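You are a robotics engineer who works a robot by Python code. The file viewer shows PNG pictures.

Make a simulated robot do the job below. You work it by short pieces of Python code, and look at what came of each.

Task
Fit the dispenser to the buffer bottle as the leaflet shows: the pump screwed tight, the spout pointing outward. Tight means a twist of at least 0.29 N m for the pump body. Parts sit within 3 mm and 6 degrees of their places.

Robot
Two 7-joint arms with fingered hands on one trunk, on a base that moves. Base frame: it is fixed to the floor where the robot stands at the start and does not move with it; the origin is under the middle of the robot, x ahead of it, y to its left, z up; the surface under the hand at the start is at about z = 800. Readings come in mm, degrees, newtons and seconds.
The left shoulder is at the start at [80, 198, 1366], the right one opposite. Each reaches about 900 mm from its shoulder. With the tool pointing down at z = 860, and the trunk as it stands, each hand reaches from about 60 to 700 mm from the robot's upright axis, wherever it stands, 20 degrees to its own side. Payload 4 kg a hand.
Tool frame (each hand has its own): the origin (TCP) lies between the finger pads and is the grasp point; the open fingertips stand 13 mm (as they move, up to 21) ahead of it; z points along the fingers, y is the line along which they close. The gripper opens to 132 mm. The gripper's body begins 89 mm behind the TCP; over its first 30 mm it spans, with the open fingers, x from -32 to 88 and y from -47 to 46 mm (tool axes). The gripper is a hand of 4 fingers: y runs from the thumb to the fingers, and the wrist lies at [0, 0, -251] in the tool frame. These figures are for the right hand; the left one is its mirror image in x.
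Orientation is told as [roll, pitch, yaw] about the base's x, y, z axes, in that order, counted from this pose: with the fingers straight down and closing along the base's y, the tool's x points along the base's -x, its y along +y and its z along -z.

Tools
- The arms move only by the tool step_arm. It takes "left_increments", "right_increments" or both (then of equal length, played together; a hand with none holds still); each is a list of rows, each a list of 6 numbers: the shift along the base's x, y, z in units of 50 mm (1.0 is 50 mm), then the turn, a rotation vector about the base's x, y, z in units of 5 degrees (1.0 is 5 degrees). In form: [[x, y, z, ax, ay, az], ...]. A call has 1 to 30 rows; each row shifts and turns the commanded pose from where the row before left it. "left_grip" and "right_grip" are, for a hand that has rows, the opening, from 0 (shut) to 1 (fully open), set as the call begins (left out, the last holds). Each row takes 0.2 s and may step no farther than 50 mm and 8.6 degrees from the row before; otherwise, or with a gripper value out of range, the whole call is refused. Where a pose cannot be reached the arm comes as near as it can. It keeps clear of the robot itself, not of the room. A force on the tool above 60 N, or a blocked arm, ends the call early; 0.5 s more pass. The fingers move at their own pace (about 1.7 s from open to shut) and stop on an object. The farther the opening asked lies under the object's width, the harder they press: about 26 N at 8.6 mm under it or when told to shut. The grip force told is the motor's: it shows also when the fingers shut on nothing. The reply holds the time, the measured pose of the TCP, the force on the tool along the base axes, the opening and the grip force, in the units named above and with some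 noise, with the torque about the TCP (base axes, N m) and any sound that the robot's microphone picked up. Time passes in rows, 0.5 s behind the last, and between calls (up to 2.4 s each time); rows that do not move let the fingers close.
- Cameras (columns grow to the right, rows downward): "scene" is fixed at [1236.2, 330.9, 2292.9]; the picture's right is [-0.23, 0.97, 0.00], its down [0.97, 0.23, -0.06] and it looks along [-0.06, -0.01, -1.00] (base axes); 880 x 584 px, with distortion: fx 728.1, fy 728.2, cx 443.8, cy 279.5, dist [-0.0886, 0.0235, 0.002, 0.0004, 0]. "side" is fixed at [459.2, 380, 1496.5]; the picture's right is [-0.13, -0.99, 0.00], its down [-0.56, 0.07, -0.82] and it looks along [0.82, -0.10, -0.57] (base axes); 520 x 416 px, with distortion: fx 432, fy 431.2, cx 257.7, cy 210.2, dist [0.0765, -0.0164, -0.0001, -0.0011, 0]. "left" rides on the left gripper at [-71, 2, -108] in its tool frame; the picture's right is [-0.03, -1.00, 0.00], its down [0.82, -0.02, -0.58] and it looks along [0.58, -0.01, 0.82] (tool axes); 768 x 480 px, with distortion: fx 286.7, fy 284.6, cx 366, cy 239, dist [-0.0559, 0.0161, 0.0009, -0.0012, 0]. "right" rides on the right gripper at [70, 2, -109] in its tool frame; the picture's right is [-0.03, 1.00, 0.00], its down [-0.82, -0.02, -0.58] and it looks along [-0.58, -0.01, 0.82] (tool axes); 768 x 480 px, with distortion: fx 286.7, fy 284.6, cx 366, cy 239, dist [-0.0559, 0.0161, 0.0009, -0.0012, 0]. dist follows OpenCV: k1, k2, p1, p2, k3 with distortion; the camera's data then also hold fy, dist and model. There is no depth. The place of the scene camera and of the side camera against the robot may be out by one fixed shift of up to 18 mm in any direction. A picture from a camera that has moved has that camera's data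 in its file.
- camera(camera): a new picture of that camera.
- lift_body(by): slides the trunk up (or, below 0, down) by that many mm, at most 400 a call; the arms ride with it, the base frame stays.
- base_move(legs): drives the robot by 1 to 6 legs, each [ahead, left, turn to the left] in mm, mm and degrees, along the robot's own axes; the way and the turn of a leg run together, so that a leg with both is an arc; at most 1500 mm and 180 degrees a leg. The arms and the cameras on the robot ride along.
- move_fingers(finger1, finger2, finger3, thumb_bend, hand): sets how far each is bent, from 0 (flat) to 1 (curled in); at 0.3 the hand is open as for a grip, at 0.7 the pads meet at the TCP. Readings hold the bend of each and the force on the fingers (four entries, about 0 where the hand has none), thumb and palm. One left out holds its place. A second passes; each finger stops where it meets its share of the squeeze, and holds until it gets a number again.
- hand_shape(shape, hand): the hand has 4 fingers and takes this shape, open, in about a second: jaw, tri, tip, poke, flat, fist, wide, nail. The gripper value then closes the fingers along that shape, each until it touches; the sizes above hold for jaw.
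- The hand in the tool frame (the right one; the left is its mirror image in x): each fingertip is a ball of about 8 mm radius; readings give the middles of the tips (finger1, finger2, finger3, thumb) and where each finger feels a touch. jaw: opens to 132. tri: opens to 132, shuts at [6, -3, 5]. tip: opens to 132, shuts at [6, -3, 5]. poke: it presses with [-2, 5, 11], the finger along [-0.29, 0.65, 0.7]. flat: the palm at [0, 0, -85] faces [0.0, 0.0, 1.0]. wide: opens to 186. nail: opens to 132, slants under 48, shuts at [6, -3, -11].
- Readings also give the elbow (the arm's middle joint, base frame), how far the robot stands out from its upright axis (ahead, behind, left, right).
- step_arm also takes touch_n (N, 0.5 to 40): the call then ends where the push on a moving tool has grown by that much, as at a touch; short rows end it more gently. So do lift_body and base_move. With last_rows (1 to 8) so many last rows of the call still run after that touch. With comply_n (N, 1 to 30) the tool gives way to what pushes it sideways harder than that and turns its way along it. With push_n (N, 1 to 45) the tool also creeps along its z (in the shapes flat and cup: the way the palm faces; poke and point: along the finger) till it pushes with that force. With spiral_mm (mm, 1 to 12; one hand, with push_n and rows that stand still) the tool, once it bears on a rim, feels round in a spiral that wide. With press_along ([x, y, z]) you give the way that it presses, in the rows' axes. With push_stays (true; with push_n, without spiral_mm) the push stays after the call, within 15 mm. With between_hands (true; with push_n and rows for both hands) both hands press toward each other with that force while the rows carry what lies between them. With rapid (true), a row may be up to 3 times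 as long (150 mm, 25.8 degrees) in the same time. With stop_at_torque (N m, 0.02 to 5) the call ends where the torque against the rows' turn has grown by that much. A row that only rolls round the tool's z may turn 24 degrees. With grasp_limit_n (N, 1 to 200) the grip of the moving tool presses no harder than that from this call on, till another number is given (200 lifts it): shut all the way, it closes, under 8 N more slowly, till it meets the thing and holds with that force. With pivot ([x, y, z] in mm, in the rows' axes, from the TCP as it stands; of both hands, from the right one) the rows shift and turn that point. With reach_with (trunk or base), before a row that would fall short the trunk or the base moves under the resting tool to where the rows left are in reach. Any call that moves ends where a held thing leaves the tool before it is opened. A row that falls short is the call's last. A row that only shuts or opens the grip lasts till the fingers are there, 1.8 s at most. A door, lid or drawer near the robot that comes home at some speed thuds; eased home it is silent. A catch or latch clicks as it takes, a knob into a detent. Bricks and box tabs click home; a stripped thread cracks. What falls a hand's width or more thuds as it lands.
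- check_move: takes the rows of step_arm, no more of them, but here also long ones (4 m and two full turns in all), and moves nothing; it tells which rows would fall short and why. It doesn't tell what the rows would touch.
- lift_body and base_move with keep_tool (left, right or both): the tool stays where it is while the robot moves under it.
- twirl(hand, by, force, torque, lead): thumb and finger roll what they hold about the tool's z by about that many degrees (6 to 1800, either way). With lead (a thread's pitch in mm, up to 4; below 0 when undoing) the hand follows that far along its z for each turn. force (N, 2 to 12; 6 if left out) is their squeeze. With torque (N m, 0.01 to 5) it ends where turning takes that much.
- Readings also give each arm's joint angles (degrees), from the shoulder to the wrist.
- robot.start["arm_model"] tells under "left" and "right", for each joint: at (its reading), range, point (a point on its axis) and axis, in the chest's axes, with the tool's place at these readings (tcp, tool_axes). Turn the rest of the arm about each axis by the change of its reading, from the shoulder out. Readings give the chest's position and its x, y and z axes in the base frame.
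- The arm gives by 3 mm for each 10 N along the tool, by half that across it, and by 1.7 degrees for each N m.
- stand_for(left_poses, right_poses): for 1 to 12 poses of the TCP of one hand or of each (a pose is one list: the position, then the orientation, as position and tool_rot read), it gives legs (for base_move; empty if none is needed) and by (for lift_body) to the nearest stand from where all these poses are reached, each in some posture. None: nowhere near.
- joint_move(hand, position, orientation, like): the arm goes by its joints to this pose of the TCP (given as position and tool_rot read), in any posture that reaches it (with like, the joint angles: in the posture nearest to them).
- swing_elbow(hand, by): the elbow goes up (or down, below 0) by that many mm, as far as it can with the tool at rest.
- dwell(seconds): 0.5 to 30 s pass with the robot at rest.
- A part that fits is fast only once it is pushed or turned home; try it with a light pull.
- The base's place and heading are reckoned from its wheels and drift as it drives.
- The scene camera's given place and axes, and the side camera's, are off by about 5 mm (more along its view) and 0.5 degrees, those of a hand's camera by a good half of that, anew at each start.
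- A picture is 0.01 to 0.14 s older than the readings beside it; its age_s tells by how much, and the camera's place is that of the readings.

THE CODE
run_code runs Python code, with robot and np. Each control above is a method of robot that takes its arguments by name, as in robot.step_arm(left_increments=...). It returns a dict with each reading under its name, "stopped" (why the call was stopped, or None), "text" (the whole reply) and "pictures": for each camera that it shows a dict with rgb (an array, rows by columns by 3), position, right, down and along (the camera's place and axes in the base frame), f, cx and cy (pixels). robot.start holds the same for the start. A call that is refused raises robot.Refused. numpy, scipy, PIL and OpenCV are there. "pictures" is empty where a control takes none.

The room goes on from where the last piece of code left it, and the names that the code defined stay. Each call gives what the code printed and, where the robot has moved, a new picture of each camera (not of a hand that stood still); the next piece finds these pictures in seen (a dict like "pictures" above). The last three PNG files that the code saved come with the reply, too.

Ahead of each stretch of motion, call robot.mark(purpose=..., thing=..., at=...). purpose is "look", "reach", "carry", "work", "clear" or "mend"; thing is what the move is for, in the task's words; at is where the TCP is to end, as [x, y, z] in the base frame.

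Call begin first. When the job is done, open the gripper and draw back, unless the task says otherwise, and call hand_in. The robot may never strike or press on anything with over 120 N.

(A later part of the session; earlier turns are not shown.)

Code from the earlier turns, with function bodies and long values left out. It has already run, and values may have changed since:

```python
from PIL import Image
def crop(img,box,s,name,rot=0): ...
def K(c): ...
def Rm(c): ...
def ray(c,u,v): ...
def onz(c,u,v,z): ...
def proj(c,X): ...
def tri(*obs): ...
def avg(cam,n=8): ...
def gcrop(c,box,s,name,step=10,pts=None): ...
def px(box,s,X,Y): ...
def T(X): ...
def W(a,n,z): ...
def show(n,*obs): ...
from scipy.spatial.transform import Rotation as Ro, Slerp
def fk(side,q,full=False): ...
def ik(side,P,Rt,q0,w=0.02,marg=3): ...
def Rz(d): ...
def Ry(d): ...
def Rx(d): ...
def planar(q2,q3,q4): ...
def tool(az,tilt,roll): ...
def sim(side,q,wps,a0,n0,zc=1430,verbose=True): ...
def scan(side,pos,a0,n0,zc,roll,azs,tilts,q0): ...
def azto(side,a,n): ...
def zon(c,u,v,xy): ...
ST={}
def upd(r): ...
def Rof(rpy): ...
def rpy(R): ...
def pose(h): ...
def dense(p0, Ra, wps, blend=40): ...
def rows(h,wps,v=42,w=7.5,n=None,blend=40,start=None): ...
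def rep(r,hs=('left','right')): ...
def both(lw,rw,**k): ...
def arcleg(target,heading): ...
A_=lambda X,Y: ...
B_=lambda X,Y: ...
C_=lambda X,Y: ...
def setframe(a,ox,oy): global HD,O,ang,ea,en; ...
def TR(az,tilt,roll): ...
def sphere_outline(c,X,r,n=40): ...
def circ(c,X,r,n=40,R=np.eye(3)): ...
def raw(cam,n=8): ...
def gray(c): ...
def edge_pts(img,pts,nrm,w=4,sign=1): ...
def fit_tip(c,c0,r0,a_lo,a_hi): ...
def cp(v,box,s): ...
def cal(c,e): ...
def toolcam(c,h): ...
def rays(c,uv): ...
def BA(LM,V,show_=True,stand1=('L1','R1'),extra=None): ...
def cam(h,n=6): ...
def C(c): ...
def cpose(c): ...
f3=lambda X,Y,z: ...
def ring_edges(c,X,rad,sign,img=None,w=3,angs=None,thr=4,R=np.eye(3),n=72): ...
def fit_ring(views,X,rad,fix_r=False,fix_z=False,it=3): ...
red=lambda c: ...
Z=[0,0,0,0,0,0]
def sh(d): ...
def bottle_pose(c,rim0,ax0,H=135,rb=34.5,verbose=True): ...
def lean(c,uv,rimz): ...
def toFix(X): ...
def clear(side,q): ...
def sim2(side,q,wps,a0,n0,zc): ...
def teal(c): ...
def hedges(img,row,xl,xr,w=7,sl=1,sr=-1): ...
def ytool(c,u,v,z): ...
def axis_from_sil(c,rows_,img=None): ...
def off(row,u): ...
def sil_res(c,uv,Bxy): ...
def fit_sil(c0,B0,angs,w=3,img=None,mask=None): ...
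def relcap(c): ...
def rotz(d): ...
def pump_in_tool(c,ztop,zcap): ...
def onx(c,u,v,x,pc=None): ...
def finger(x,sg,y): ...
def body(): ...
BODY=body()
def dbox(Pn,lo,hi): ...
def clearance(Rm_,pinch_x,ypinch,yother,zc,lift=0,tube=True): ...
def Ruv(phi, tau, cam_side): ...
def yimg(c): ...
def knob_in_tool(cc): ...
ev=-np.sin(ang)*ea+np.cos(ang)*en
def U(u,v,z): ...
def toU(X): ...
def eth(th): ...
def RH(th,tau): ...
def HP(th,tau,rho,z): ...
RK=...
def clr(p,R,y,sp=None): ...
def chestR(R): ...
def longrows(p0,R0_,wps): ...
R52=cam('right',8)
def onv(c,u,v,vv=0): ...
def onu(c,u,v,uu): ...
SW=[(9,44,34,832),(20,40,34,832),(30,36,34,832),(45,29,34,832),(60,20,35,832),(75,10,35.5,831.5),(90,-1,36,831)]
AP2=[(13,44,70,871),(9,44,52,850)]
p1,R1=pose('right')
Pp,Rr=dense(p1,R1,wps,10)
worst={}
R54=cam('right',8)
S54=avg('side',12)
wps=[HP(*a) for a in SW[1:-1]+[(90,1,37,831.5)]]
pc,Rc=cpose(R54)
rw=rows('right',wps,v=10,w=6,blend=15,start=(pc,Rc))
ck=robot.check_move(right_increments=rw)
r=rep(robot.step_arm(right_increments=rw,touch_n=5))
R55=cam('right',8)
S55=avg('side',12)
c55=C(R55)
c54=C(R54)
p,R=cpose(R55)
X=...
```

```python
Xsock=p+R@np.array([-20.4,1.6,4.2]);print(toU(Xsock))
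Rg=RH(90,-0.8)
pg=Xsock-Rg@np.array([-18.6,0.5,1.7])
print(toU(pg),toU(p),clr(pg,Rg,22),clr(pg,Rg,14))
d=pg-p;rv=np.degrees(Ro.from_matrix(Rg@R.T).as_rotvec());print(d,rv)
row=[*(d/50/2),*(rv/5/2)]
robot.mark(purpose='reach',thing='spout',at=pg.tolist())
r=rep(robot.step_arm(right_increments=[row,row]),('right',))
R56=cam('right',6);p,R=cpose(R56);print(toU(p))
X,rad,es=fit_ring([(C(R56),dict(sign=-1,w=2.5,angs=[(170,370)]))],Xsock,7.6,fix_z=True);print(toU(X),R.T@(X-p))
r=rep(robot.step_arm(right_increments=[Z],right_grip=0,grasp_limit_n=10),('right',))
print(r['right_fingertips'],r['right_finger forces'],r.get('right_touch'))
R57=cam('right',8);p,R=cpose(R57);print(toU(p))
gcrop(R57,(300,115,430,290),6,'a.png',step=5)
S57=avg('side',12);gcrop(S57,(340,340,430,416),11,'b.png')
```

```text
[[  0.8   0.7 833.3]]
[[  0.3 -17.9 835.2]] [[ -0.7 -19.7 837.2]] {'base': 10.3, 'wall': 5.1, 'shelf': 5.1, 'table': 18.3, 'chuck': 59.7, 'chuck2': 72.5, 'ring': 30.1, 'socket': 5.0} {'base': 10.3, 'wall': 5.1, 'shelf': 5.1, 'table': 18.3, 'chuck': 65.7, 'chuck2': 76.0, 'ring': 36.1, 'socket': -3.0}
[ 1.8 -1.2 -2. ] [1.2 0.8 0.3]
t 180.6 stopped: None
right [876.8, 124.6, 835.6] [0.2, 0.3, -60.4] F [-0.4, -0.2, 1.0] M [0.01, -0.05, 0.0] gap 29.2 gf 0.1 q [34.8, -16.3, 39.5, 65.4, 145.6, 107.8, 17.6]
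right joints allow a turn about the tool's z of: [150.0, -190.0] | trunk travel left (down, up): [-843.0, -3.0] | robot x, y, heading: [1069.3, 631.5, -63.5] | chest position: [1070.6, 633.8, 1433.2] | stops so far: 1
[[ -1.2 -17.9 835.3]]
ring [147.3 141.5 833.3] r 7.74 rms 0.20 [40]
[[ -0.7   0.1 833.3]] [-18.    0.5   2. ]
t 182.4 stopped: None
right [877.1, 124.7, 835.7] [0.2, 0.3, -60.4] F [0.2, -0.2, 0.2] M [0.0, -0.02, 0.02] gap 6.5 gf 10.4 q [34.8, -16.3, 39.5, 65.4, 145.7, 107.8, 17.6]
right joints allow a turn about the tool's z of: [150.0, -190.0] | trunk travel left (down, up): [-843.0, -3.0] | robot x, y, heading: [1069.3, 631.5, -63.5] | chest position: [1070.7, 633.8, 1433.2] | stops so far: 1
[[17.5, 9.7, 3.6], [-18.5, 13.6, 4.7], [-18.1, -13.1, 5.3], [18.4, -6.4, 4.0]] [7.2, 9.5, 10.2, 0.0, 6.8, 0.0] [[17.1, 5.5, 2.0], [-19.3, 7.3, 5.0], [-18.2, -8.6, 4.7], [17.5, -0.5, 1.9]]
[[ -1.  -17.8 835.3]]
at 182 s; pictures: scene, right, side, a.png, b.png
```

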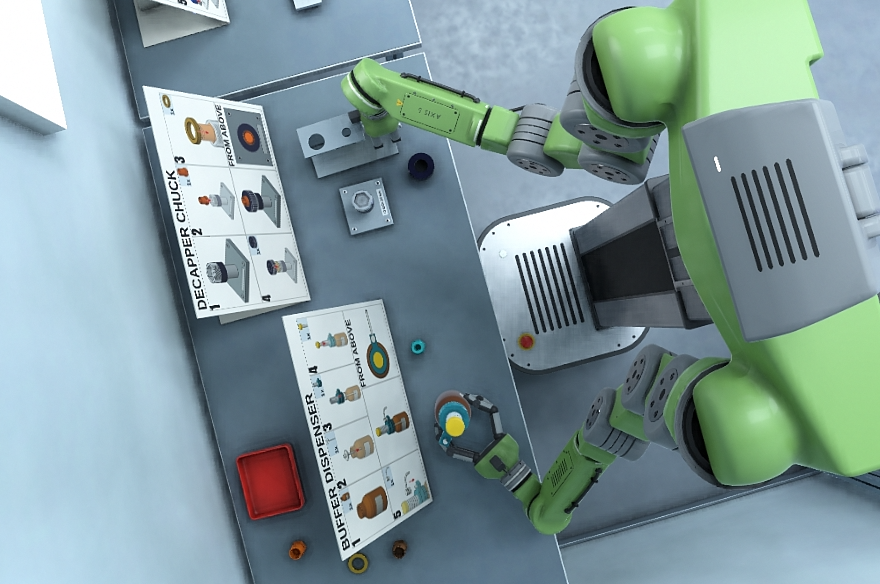

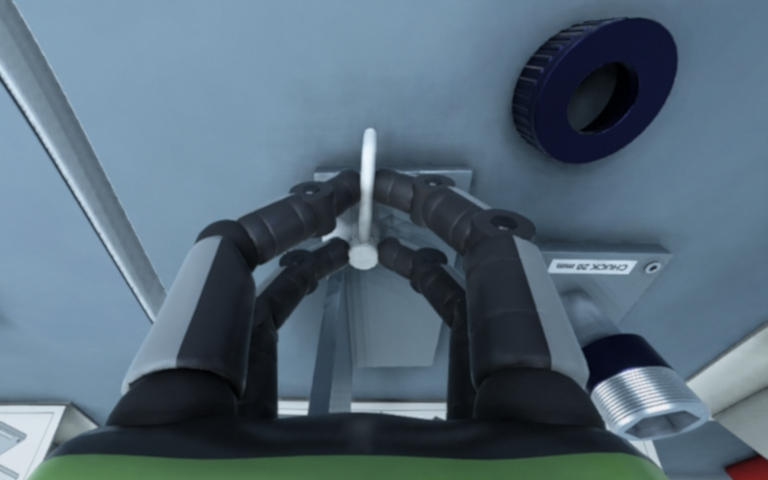

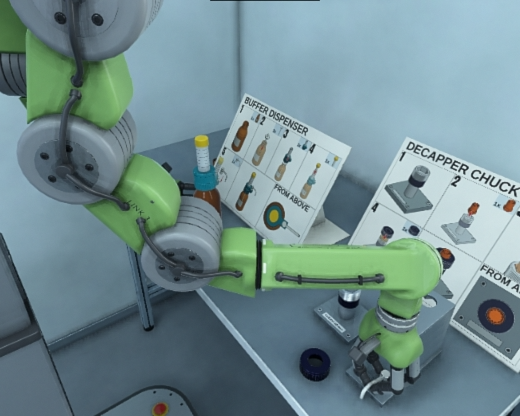

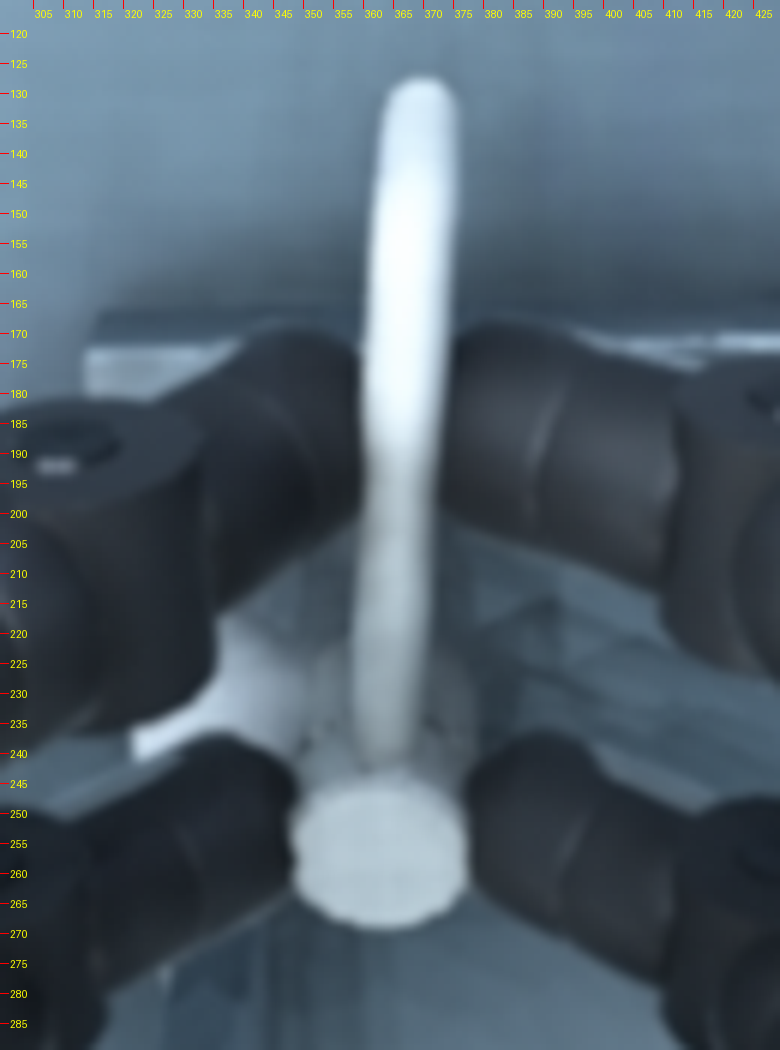

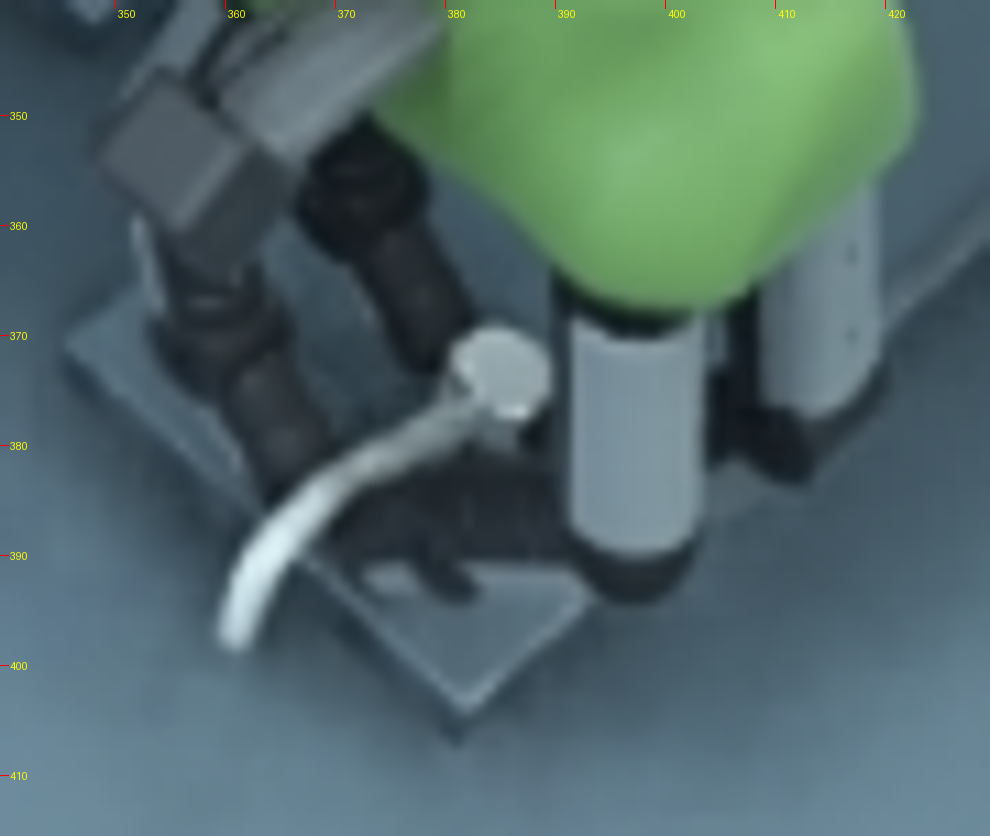

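```python
robot.mark(purpose='carry',thing='spout',at=(p+[0,0,45]-14*ev).tolist())
r=rep(robot.step_arm(right_increments=[sh([0,0,4]),sh([0,0,7]),sh([0,0,8]),sh(np.array([0,0,11])-4*ev),sh(np.array([0,0,15])-10*ev)]),('right',))
print(r['right_fingertips'],r['right_finger forces'],r.get('right_touch'))
R58=cam('right',8);p,R=cpose(R58);print(toU(p))
gcrop(R58,(300,115,430,290),6,'a.png',step=5)
S58=avg('side',12);gcrop(S58,(340,320,430,410),11,'b.png')
SC58=avg('scene',16);gcrop(SC58,(420,385,490,455),14,'c.png',step=5)
```

```text
t 184.0 stopped: None
right [871.6, 136.5, 881.6] [0.3, 0.5, -60.4] F [-0.2, -0.4, 0.3] M [0.04, 0.03, 0.03] gap 6.4 gf 10.0 q [35.9, -22.3, 47.0, 70.7, 140.1, 118.1, 11.2]
right joints allow a turn about the tool's z of: [160.0, -190.0] | trunk travel left (down, up): [-843.0, -3.0] | robot x, y, heading: [1069.3, 631.5, -63.5] | chest position: [1069.7, 635.0, 1431.8] | stops so far: 1
[[17.5, 9.7, 3.6], [-18.5, 13.6, 4.7], [-18.1, -13.1, 5.3], [18.4, -6.4, 4.0]] [7.0, 9.5, 10.3, 0.0, 6.6, 0.0] [[18.1, 4.6, 3.0], [-18.8, 8.2, 5.2], [-17.4, -7.8, 5.2], [18.1, 0.3, 2.8]]
[[  0.6 -30.2 880.3]]
at 184 s; pictures: scene, right, side, a.png, b.png, c.png
```

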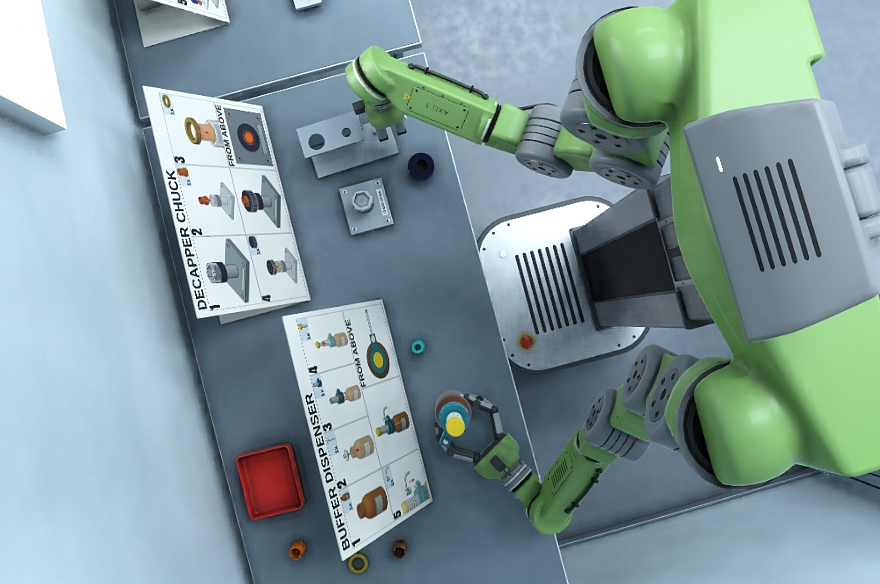

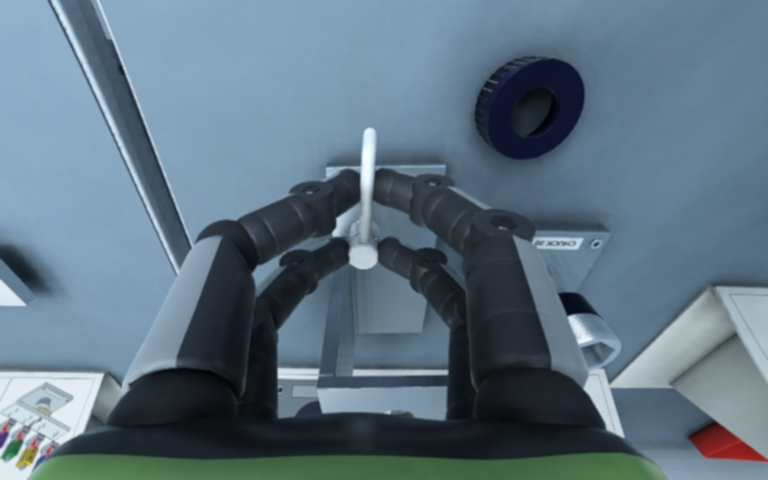

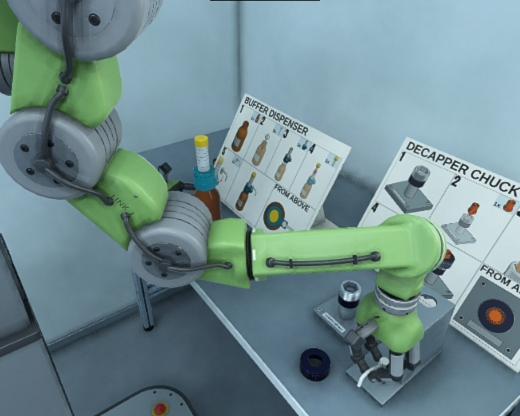

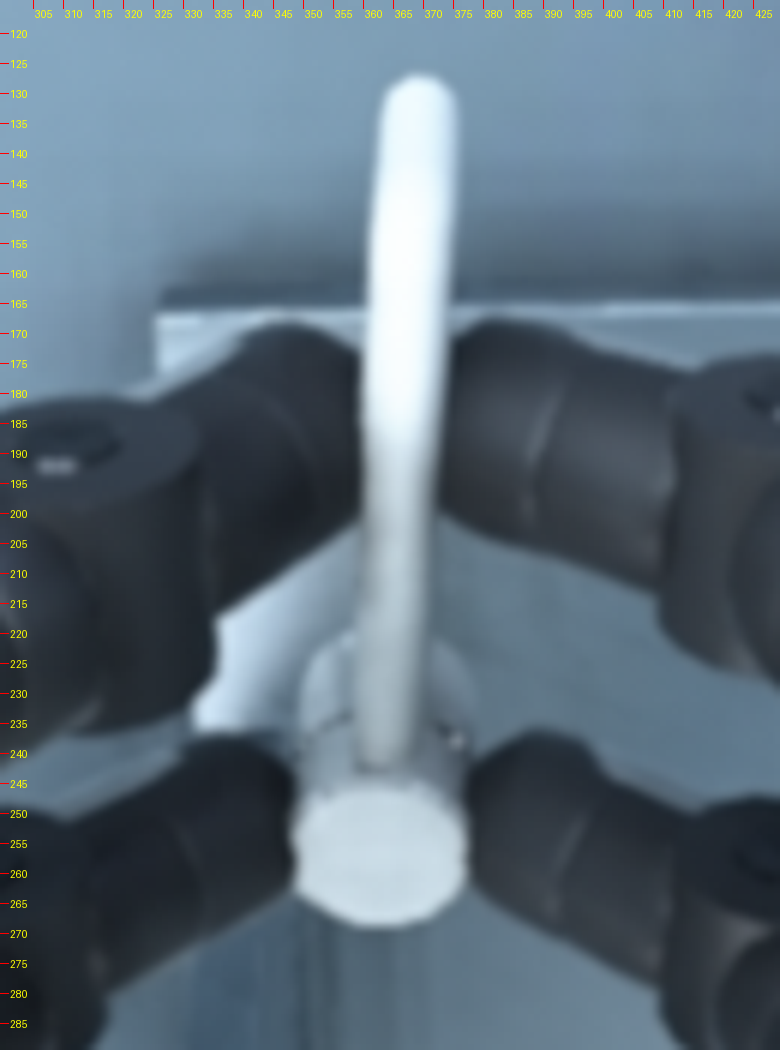

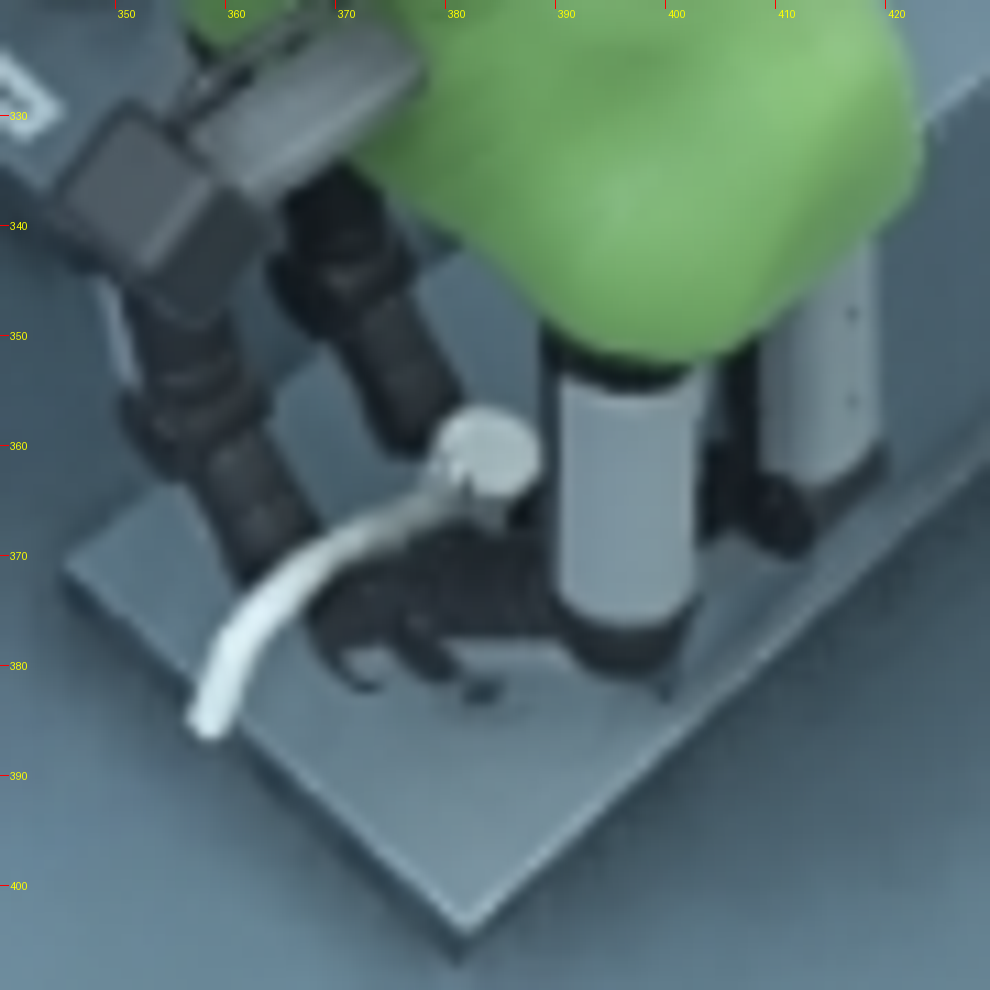

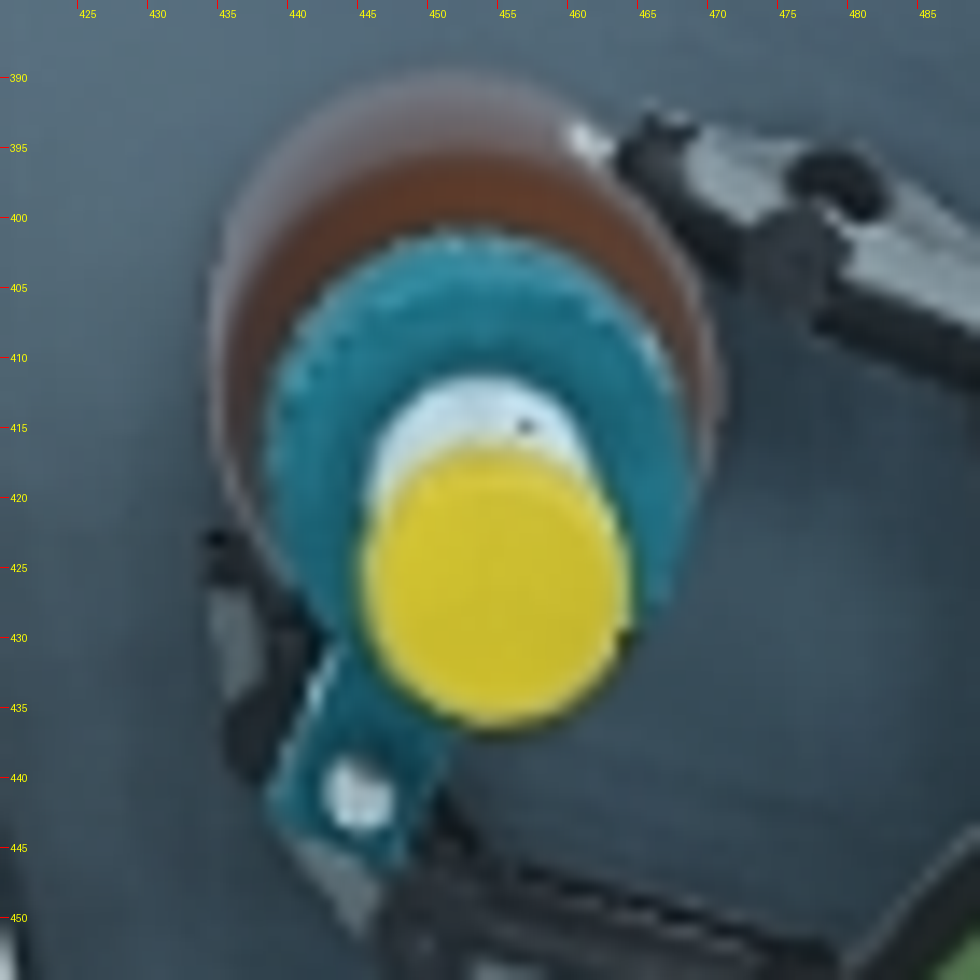

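```python
p,R=cpose(R58)
top=ytool(R58,362.9,256.8,2.0);print('socket top',top)
print('bottom front edge',ytool(R58,363.5,219,24)-[7.8,0,0],'sides',ytool(R58,350,231,24),ytool(R58,378.3,231,24))
for uv,z in [((364.3,230),5),((365.4,200),2.7),((366.5,177),1.3),((368.5,146),8),((369.3,133),27)]: print(uv,ytool(R58,*uv,z))
c52=C(R52)
Xk2,rk,_=fit_ring([(c52,dict(sign=-1,w=3,angs=[(170,370)],img=yimg(R52)))],W(737,133,1052),15.4,fix_r=True)
Xk2,rk,_=fit_ring([(c52,dict(sign=-1,w=3,angs=[(170,370)],img=yimg(R52)))],W(737,133,1052),15.4,fix_z=True)
k=onz(SC58,454.7,426.4,1053);pg_=onz(SC58,445.1,441.4,981);bb=onz(SC58,453.8,419.3,972)
print(k,pg_,bb,pg_-k,pg_-bb,np.degrees(np.arctan2(*(pg_-k)[[1,0]])),np.degrees(np.arctan2(*(pg_-bb)[[1,0]])))
for a,b in [((443.4,430.5),(438.6,441.8)),((451.6,437.5),(448.0,446.3))]:
    d=onz(SC58,*b,968)-onz(SC58,*a,968);print(np.degrees(np.arctan2(d[1],d[0])))
print(Xk2,Xk2+pg_-k,T(Xk2+pg_-k))
```

```text
socket top [-18.8  -0.3   2. ]
bottom front edge [-18.   0.  24.] sides [-17.9  -7.6  24. ] [-18.2   8.   24. ]
(364.3, 230) [-4.9  0.7  5. ]
(365.4, 200) [12.3  1.6  2.7]
(366.5, 177) [23.5  2.3  1.3]
(368.5, 146) [34.2  3.4  8. ]
(369.3, 133) [34.5  3.8 27. ]
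ring [ 738.6  131.2 1054. ] r 15.40 rms 0.11 [41]
ring [ 739.4  131.9 1052. ] r 15.64 rms 0.11 [41]
[1405.2  389.4 1053. ] [1444.9  382.1  981. ] [1404.2  388.8  972. ] [ 39.7  -7.3 -72. ] [40.7 -6.6  9. ] -10.412363484604663 -9.272584828881817
-10.012138117417992
-9.259351754340026
[1410.5  382.4 1052. ] [1450.2  375.1  980. ] [771.6 156.2 980. ]
at 184 s; pictures: none, as the robot has not moved
```

```python
SB=np.array([-18.0,0.1,24.])
Xpeg=np.array([1450.,375.,980.])
rollf=237.5;Rf=TR(0,0,rollf);Xe=Xpeg+[0,0,14]-Rf@SB;print(T(Xe))
wps=[(W(172,92,937),TR(0,0,20)),(W(240,120,1012),TR(0,0,45)),(W(390,205,1062),TR(0,0,90)),(W(590,222,1098),TR(0,0,150)),(W(745,188,1106),TR(0,0,200)),(Xe+[0,0,62],TR(0,0,222)),(Xe,Rf)]
p1,R1=cpose(R58)
Pp,Rr=dense(p1,R1,wps,30);worst={};kn=1e9
SPT=np.array([[-18,0,z,8] for z in (8,16)]+[[34,3.5,z,3] for z in (8,18,27)]+[[10,1,3,3]])
for i in range(0,len(Pp),5):
    Ri=Rr[i].as_matrix()
    if T(Pp[i])[0]<400:
        for k,v in clr(Pp[i],Ri,13).items(): worst[k]=min(worst.get(k,1e9),v)
    S=np.vstack([np.array(finger(18,1,9)+finger(18,-1,9)+finger(-18,1,13)+finger(-18,-1,13)),BODY,SPT]);Pn=S[:,:3]@Ri.T+Pp[i]
    kn=min(kn,(np.hypot(np.maximum(np.hypot(*(Pn[:,:2]-Xk2[:2]).T)-16,0),np.maximum(Pn[:,2]-1055,0))-S[:,3]).min())
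print(worst,'knob',kn)
rw=rows('right',wps,v=46,w=8.3,blend=30,n=30,start=(p1,R1));A=np.array(rw)
print(np.linalg.norm(A[:,:3],axis=1).max()*50,np.linalg.norm(A[:,3:],axis=1).max()*5)
ck=robot.check_move(right_increments=rw);print(ck['text'])
sim2('right',np.array(ST['right_joint angles'],float),[(str(i),tuple(T(x)),chestR(R_)) for i,(x,R_) in enumerate(wps)],546.7,-247.7,1433)
```

```text
[ 786.6  165.8 1018. ]
{'base': 55.5, 'wall': 23.4, 'shelf': 21.1, 'table': 63.5, 'chuck': 97.0, 'chuck2': 88.3, 'ring': 66.1, 'socket': 34.0} knob 15.272420588092398
33.99100451010706 8.090161642017849
every row is in reach
right fingertips at the last pose, as now bent (base frame): [[1484.0, 363.0, 1015.0], [1447.0, 363.0, 1014.0], [1450.0, 389.0, 1014.0], [1485.0, 378.0, 1016.0]]
0        [ 34. -35.  59.  78. 134. 128. -10.] err 0.0 (end 0.0) clear 19
1        [ 21. -44.  77.  76. 124. 142. -32.] err 0.0 (end 0.0) clear 3
2        [ -6. -30.  88.  54. 120. 147. -53.] err 0.0 (end 0.0) clear 0
3        [-32.  -4.  85.  29. 124. 143. -85.] err 0.0 (end 0.0) clear 50
4        [ -48.   21.   69.   15.  131.  133. -111.] err 0.0 (end 0.0) clear 100
5        [ -53.   26.   61.   13.  136.  125. -123.] err 0.0 (end 0.0) clear 125
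6        [ -53.   25.   54.   14.  142.  115. -133.] err 0.0 (end 0.0) clear 127
at 184 s; pictures: scene, side
```

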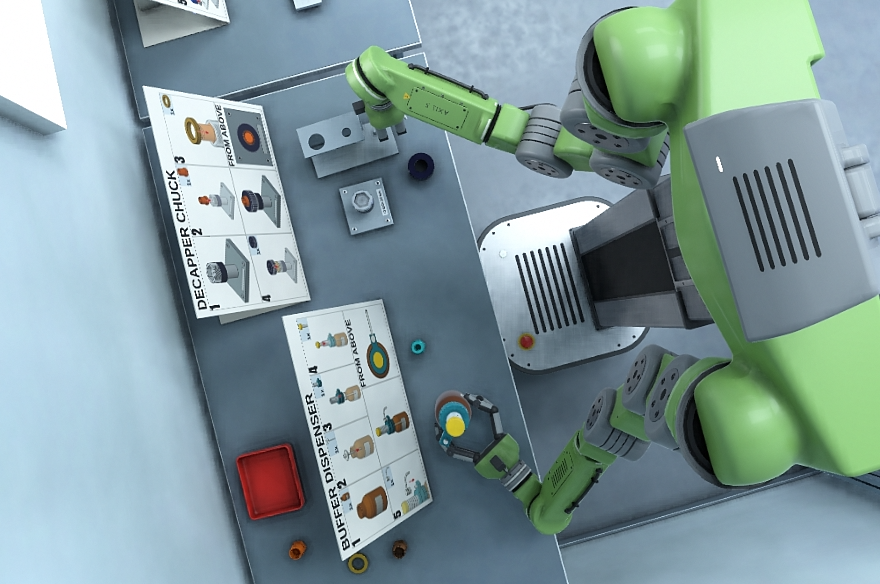

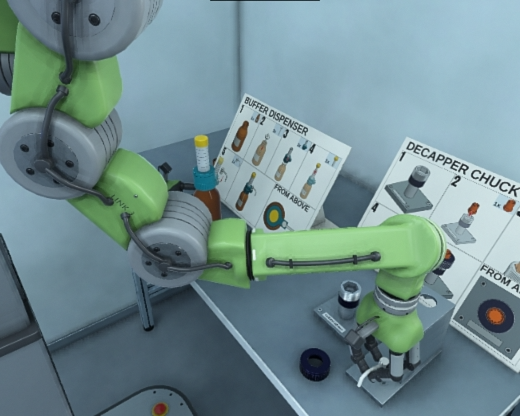

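```python
wps=[(W(168,105,930),TR(0,0,17)),(W(205,140,978),TR(0,0,36)),(W(290,218,995),TR(0,0,68)),(W(450,245,1035),TR(0,0,112)),(W(600,230,1088),TR(0,0,155)),(W(745,192,1106),TR(0,0,200)),(Xe+[0,0,62],TR(0,0,222)),(Xe,Rf)]
Pp,Rr=dense(p1,R1,wps,25);worst={};kn=1e9;spw=1e9
for i in range(0,len(Pp),5):
    Ri=Rr[i].as_matrix()
    if T(Pp[i])[0]<400:
        for k,v in clr(Pp[i],Ri,13).items(): worst[k]=min(worst.get(k,1e9),v)
        spw=min(spw,(dbox(toU(SPT[:,:3]@Ri.T+Pp[i]),*map(np.array,RK['shelf']))-SPT[:,3]).min())
    S=np.vstack([np.array(finger(18,1,9)+finger(18,-1,9)+finger(-18,1,13)+finger(-18,-1,13)),BODY,SPT]);Pn=S[:,:3]@Ri.T+Pp[i]
    kn=min(kn,(np.hypot(np.maximum(np.hypot(*(Pn[:,:2]-Xk2[:2]).T)-16,0),np.maximum(Pn[:,2]-1055,0))-S[:,3]).min())
print(worst,'knob',kn,'spout-shelf',spw)
rw=rows('right',wps,v=46,w=8.3,blend=25,n=30,start=(p1,R1));A=np.array(rw)
print(np.linalg.norm(A[:,:3],axis=1).max()*50,np.linalg.norm(A[:,3:],axis=1).max()*5)
ck=robot.check_move(right_increments=rw);print(ck['text'])
sim2('right',np.array(ST['right_joint angles'],float),[(str(i),tuple(T(x)),chestR(R_)) for i,(x,R_) in enumerate(wps)],546.7,-247.7,1433)
```

```text
{'base': 55.5, 'wall': 20.7, 'shelf': 16.9, 'table': 63.5, 'chuck': 97.0, 'chuck2': 79.7, 'ring': 66.1, 'socket': 34.0} knob 15.281667854104281 spout-shelf 16.484840686498035
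32.17838814538887 8.09020667010797
every row is in reach
right fingertips at the last pose, as now bent (base frame): [[1483.0, 362.0, 1015.0], [1447.0, 363.0, 1014.0], [1450.0, 389.0, 1014.0], [1485.0, 378.0, 1015.0]]
0        [ 34. -31.  57.  75. 135. 127.  -6.] err 0.0 (end 0.0) clear 29
1        [ 25. -32.  68.  72. 129. 136. -22.] err 0.0 (end 0.0) clear 27
2        [  9. -21.  69.  59. 129. 136. -38.] err 0.0 (end 0.0) clear 30
3        [-14. -14.  76.  47. 126. 139. -62.] err 0.0 (end 0.0) clear 45
4        [-32.  -0.  80.  30. 125. 142. -88.] err 0.0 (end 0.0) clear 72
5        [ -48.   22.   67.   17.  130.  134. -112.] err 0.0 (end 0.0) clear 103
6        [ -53.   26.   60.   15.  135.  126. -124.] err 0.0 (end 0.0) clear 127
7        [ -53.   25.   53.   16.  142.  116. -133.] err 0.0 (end 0.0) clear 127
at 184 s; pictures: scene, side
```

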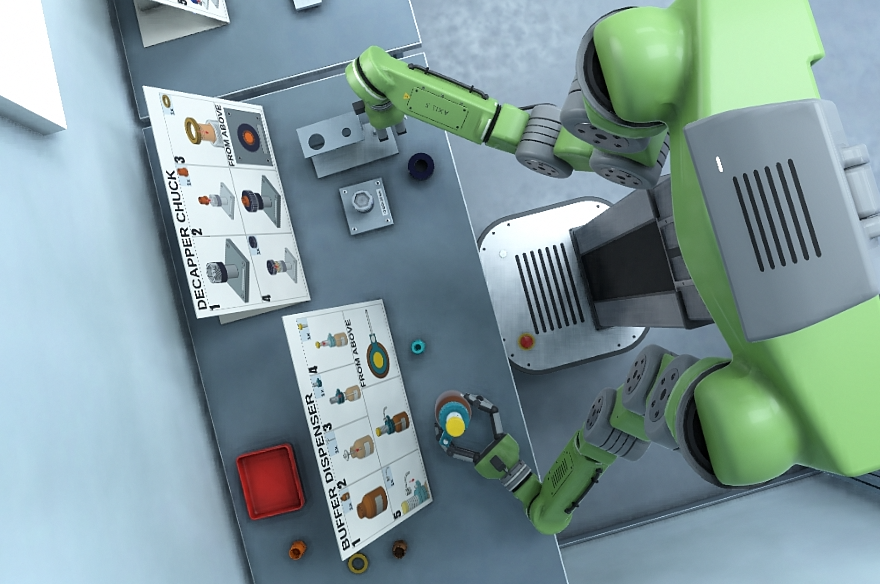

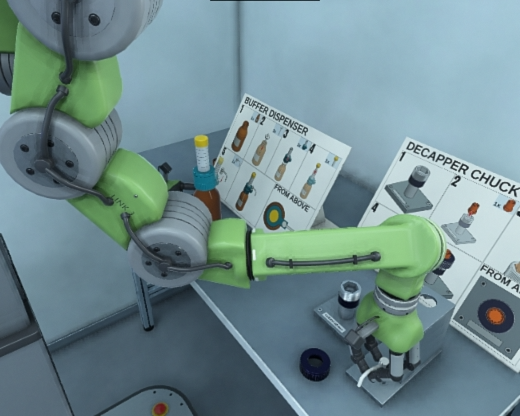

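```python
Xh=Xe+Rf@np.array([0,9.,0])
wps[-2]=(Xh+[0,0,62],TR(0,0,222));wps[-1]=(Xh,Rf)
rw=rows('right',wps,v=46,w=8.3,blend=25,n=30,start=(p1,R1))
ck=robot.check_move(right_increments=rw);assert 'every row is in reach' in ck['text']
robot.mark(purpose='carry',thing='spout',at=Xh.tolist())
r=rep(robot.step_arm(right_increments=rw))
print(r['right_fingertips'],r['right_finger forces'],r.get('right_touch'))
R59=cam('right',10);p,R=cpose(R59);print(p,Xh,rpy(R))
gcrop(R59,(300,115,430,290),6,'a.png',step=5)
S59=avg('side',12);gcrop(S59,(180,110,260,200),11,'b.png')
L59=cam('left',6);Image.fromarray(L59['rgb']).save('c.png')
```

```text
t 191.0 stopped: None
left [1410.9, 386.3, 850.8] [-1.8, -81.6, -121.9] F [-0.1, -0.1, -4.7] M [-0.01, 0.02, -0.02] gap 60.2 gf 25.7 q [51.1, -5.5, 20.1, 35.4, 113.5, -125.1, 0.5]
right [1467.1, 363.8, 1018.9] [-0.4, -0.1, 173.8] F [-0.9, 0.0, -0.2] M [0.02, -0.01, 0.0] gap 5.0 gf 9.8 q [-51.7, 24.5, 53.5, 17.0, 141.3, 116.6, -134.6]
right joints allow a turn about the tool's z of: [320.0, -40.0] | trunk travel left (down, up): [-843.0, -3.0] | robot x, y, heading: [1069.3, 631.5, -63.5] | chest position: [1072.6, 634.7, 1431.6] | stops so far: 1
[[17.5, 9.7, 3.6], [-18.5, 13.6, 4.7], [-18.1, -13.1, 5.3], [18.4, -6.4, 4.0]] [5.4, 11.2, 12.2, 0.0, 4.7, 0.0] [[17.6, 4.7, 1.9], [-19.3, 8.9, 5.4], [-18.0, -8.1, 5.2], [18.0, -1.0, 2.1]]
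[1467.   364.6 1017.5] [1467.   364.3 1018. ] [ -0.4  -0.1 173.8]
at 191 s; pictures: scene, right, side, a.png, b.png, c.png
```

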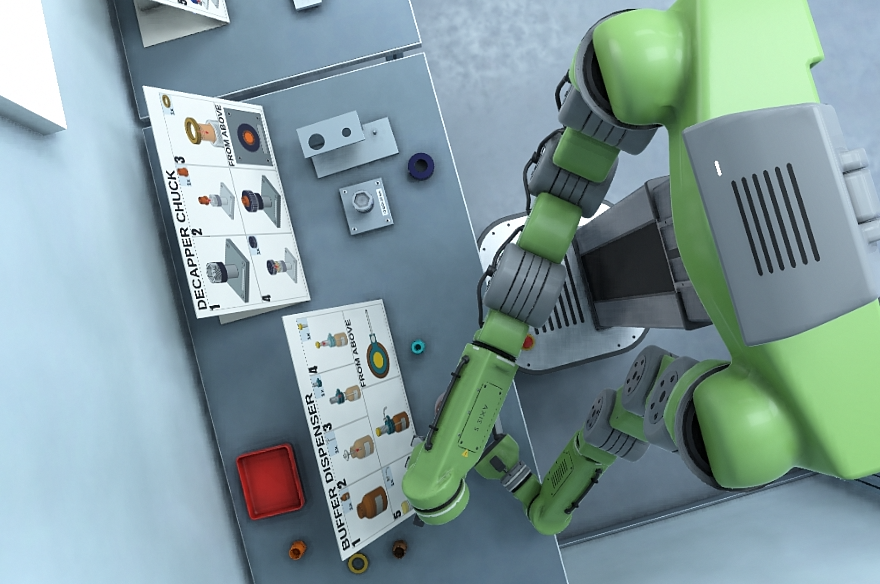

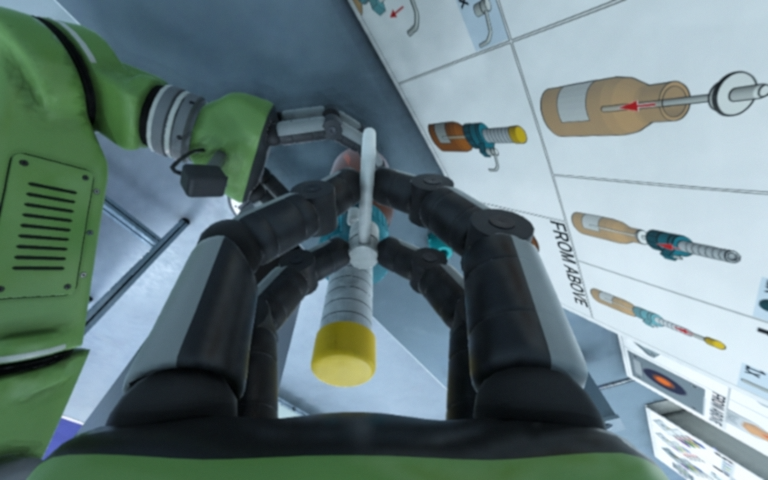

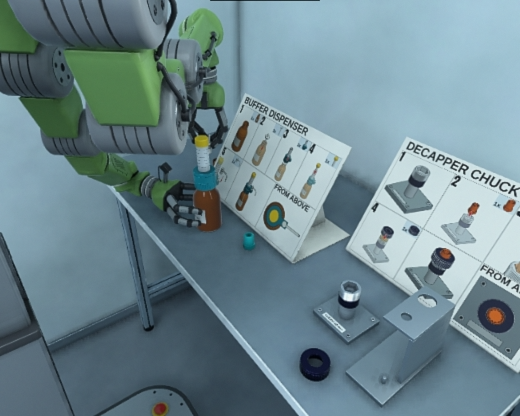

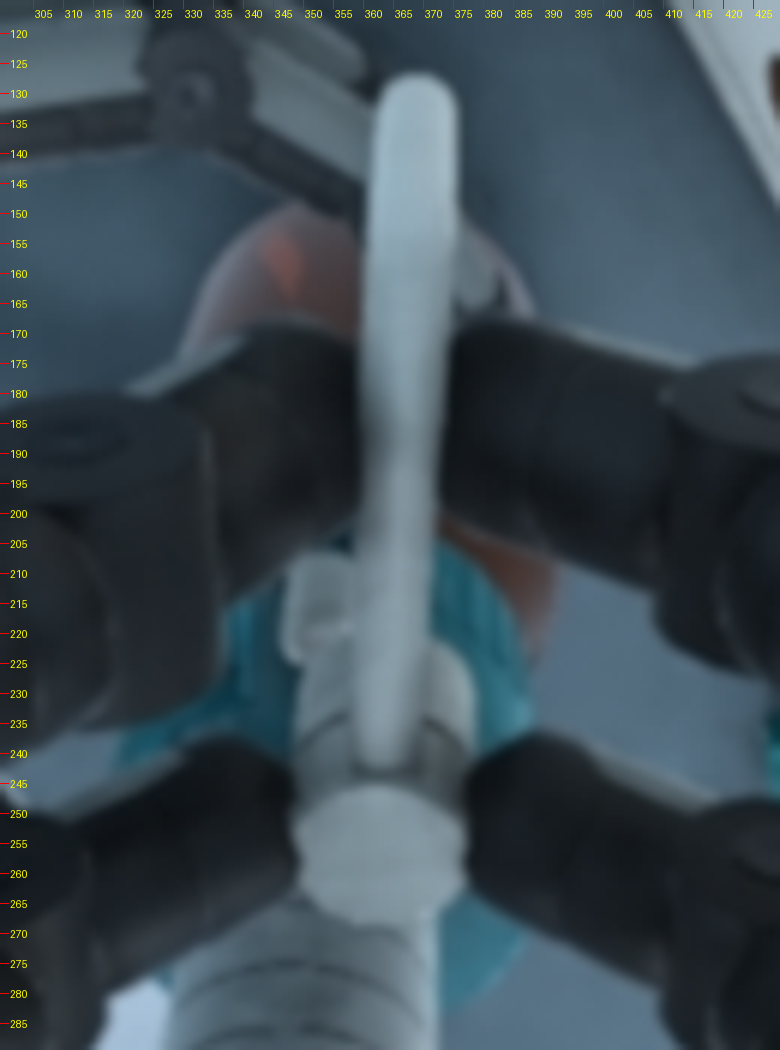

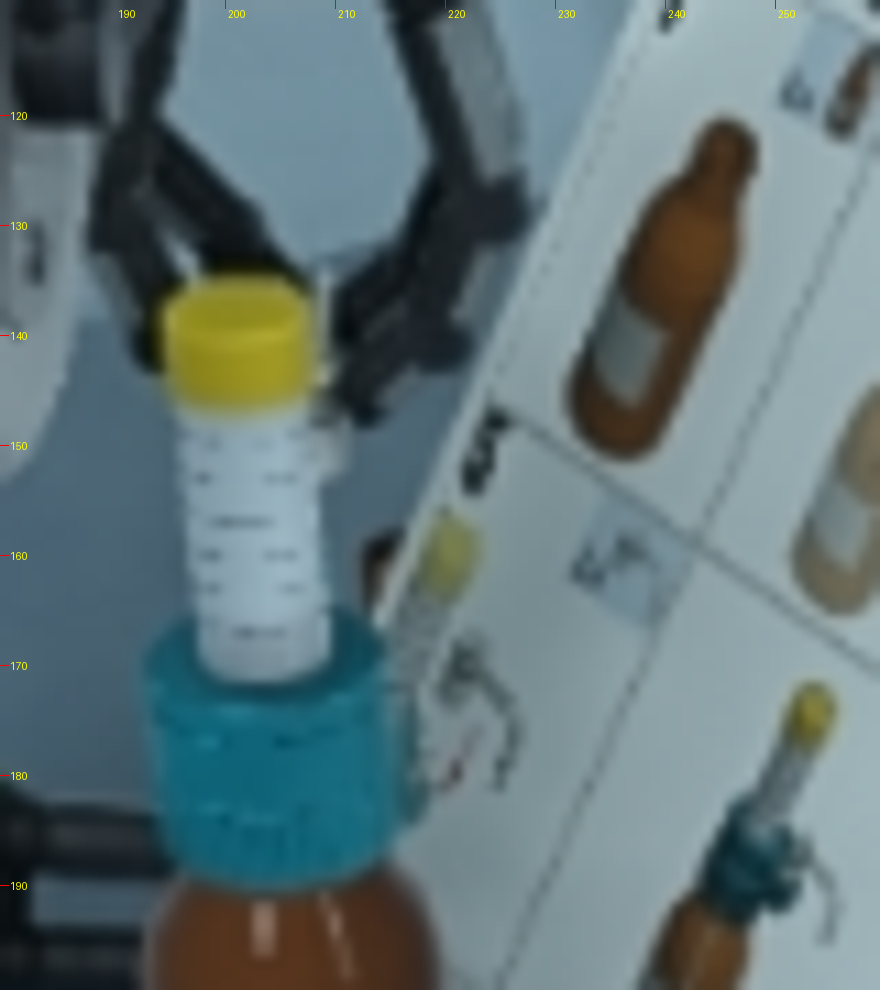

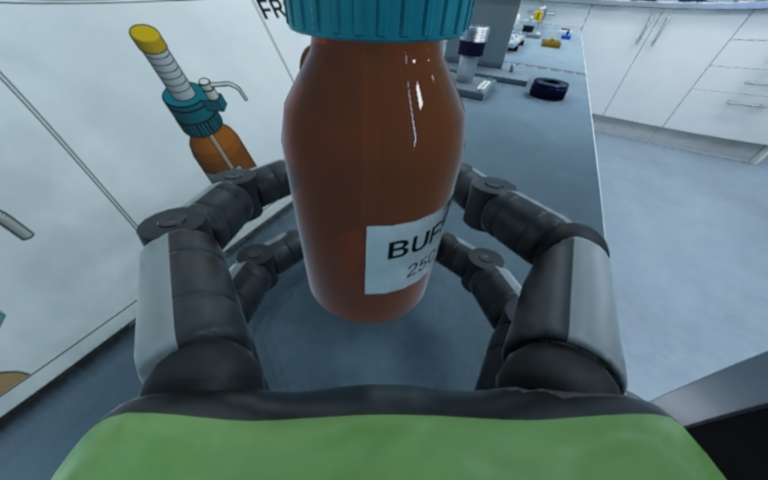

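```python
R60=cam('right',20);p,R=cpose(R60)
im=np.clip((R60['rgb'].astype(float)/255)**0.8*330,0,255)
gcrop(im,(325,195,395,275),13,'a.png',step=5)
gcrop(im,(295,255,400,400),7,'b.png',step=5)
c60=C(R60)
Xk3,rk,_=fit_ring([(c60,dict(sign=-1,w=3,angs=[(170,370)],img=yimg(R60)))],Xk2+[0,0,2],15.4,fix_r=True)
print(Xk3,R.T@(Xk3-p))
for z in [1051,1053,1055]:
    Xk3,rk,_=fit_ring([(c60,dict(sign=-1,w=3,angs=[(170,370)],img=yimg(R60)))],np.r_[Xk3[:2],z],15.4,fix_z=True)
    print(Xk3,R.T@(Xk3-p))
```

```text
ring [ 733.   128.6 1048.7] r 15.40 rms 0.26 [39]
[1403.4  382.5 1048.7] [-65.3 -11.1 -31. ]
ring [ 736.1  131.1 1051. ] r 14.92 rms 0.26 [39]
[1407.3  381.6 1051. ] [-61.3 -10.6 -33.3]
ring [ 738.9  133.3 1053. ] r 14.54 rms 0.25 [39]
[1410.7  380.9 1053. ] [-57.8 -10.3 -35.3]
ring [ 742.3  135.5 1055. ] r 14.72 rms 0.25 [21]
[1414.8  380.4 1055. ] [-53.8 -10.3 -37.3]
at 191 s; pictures: a.png, b.png
```

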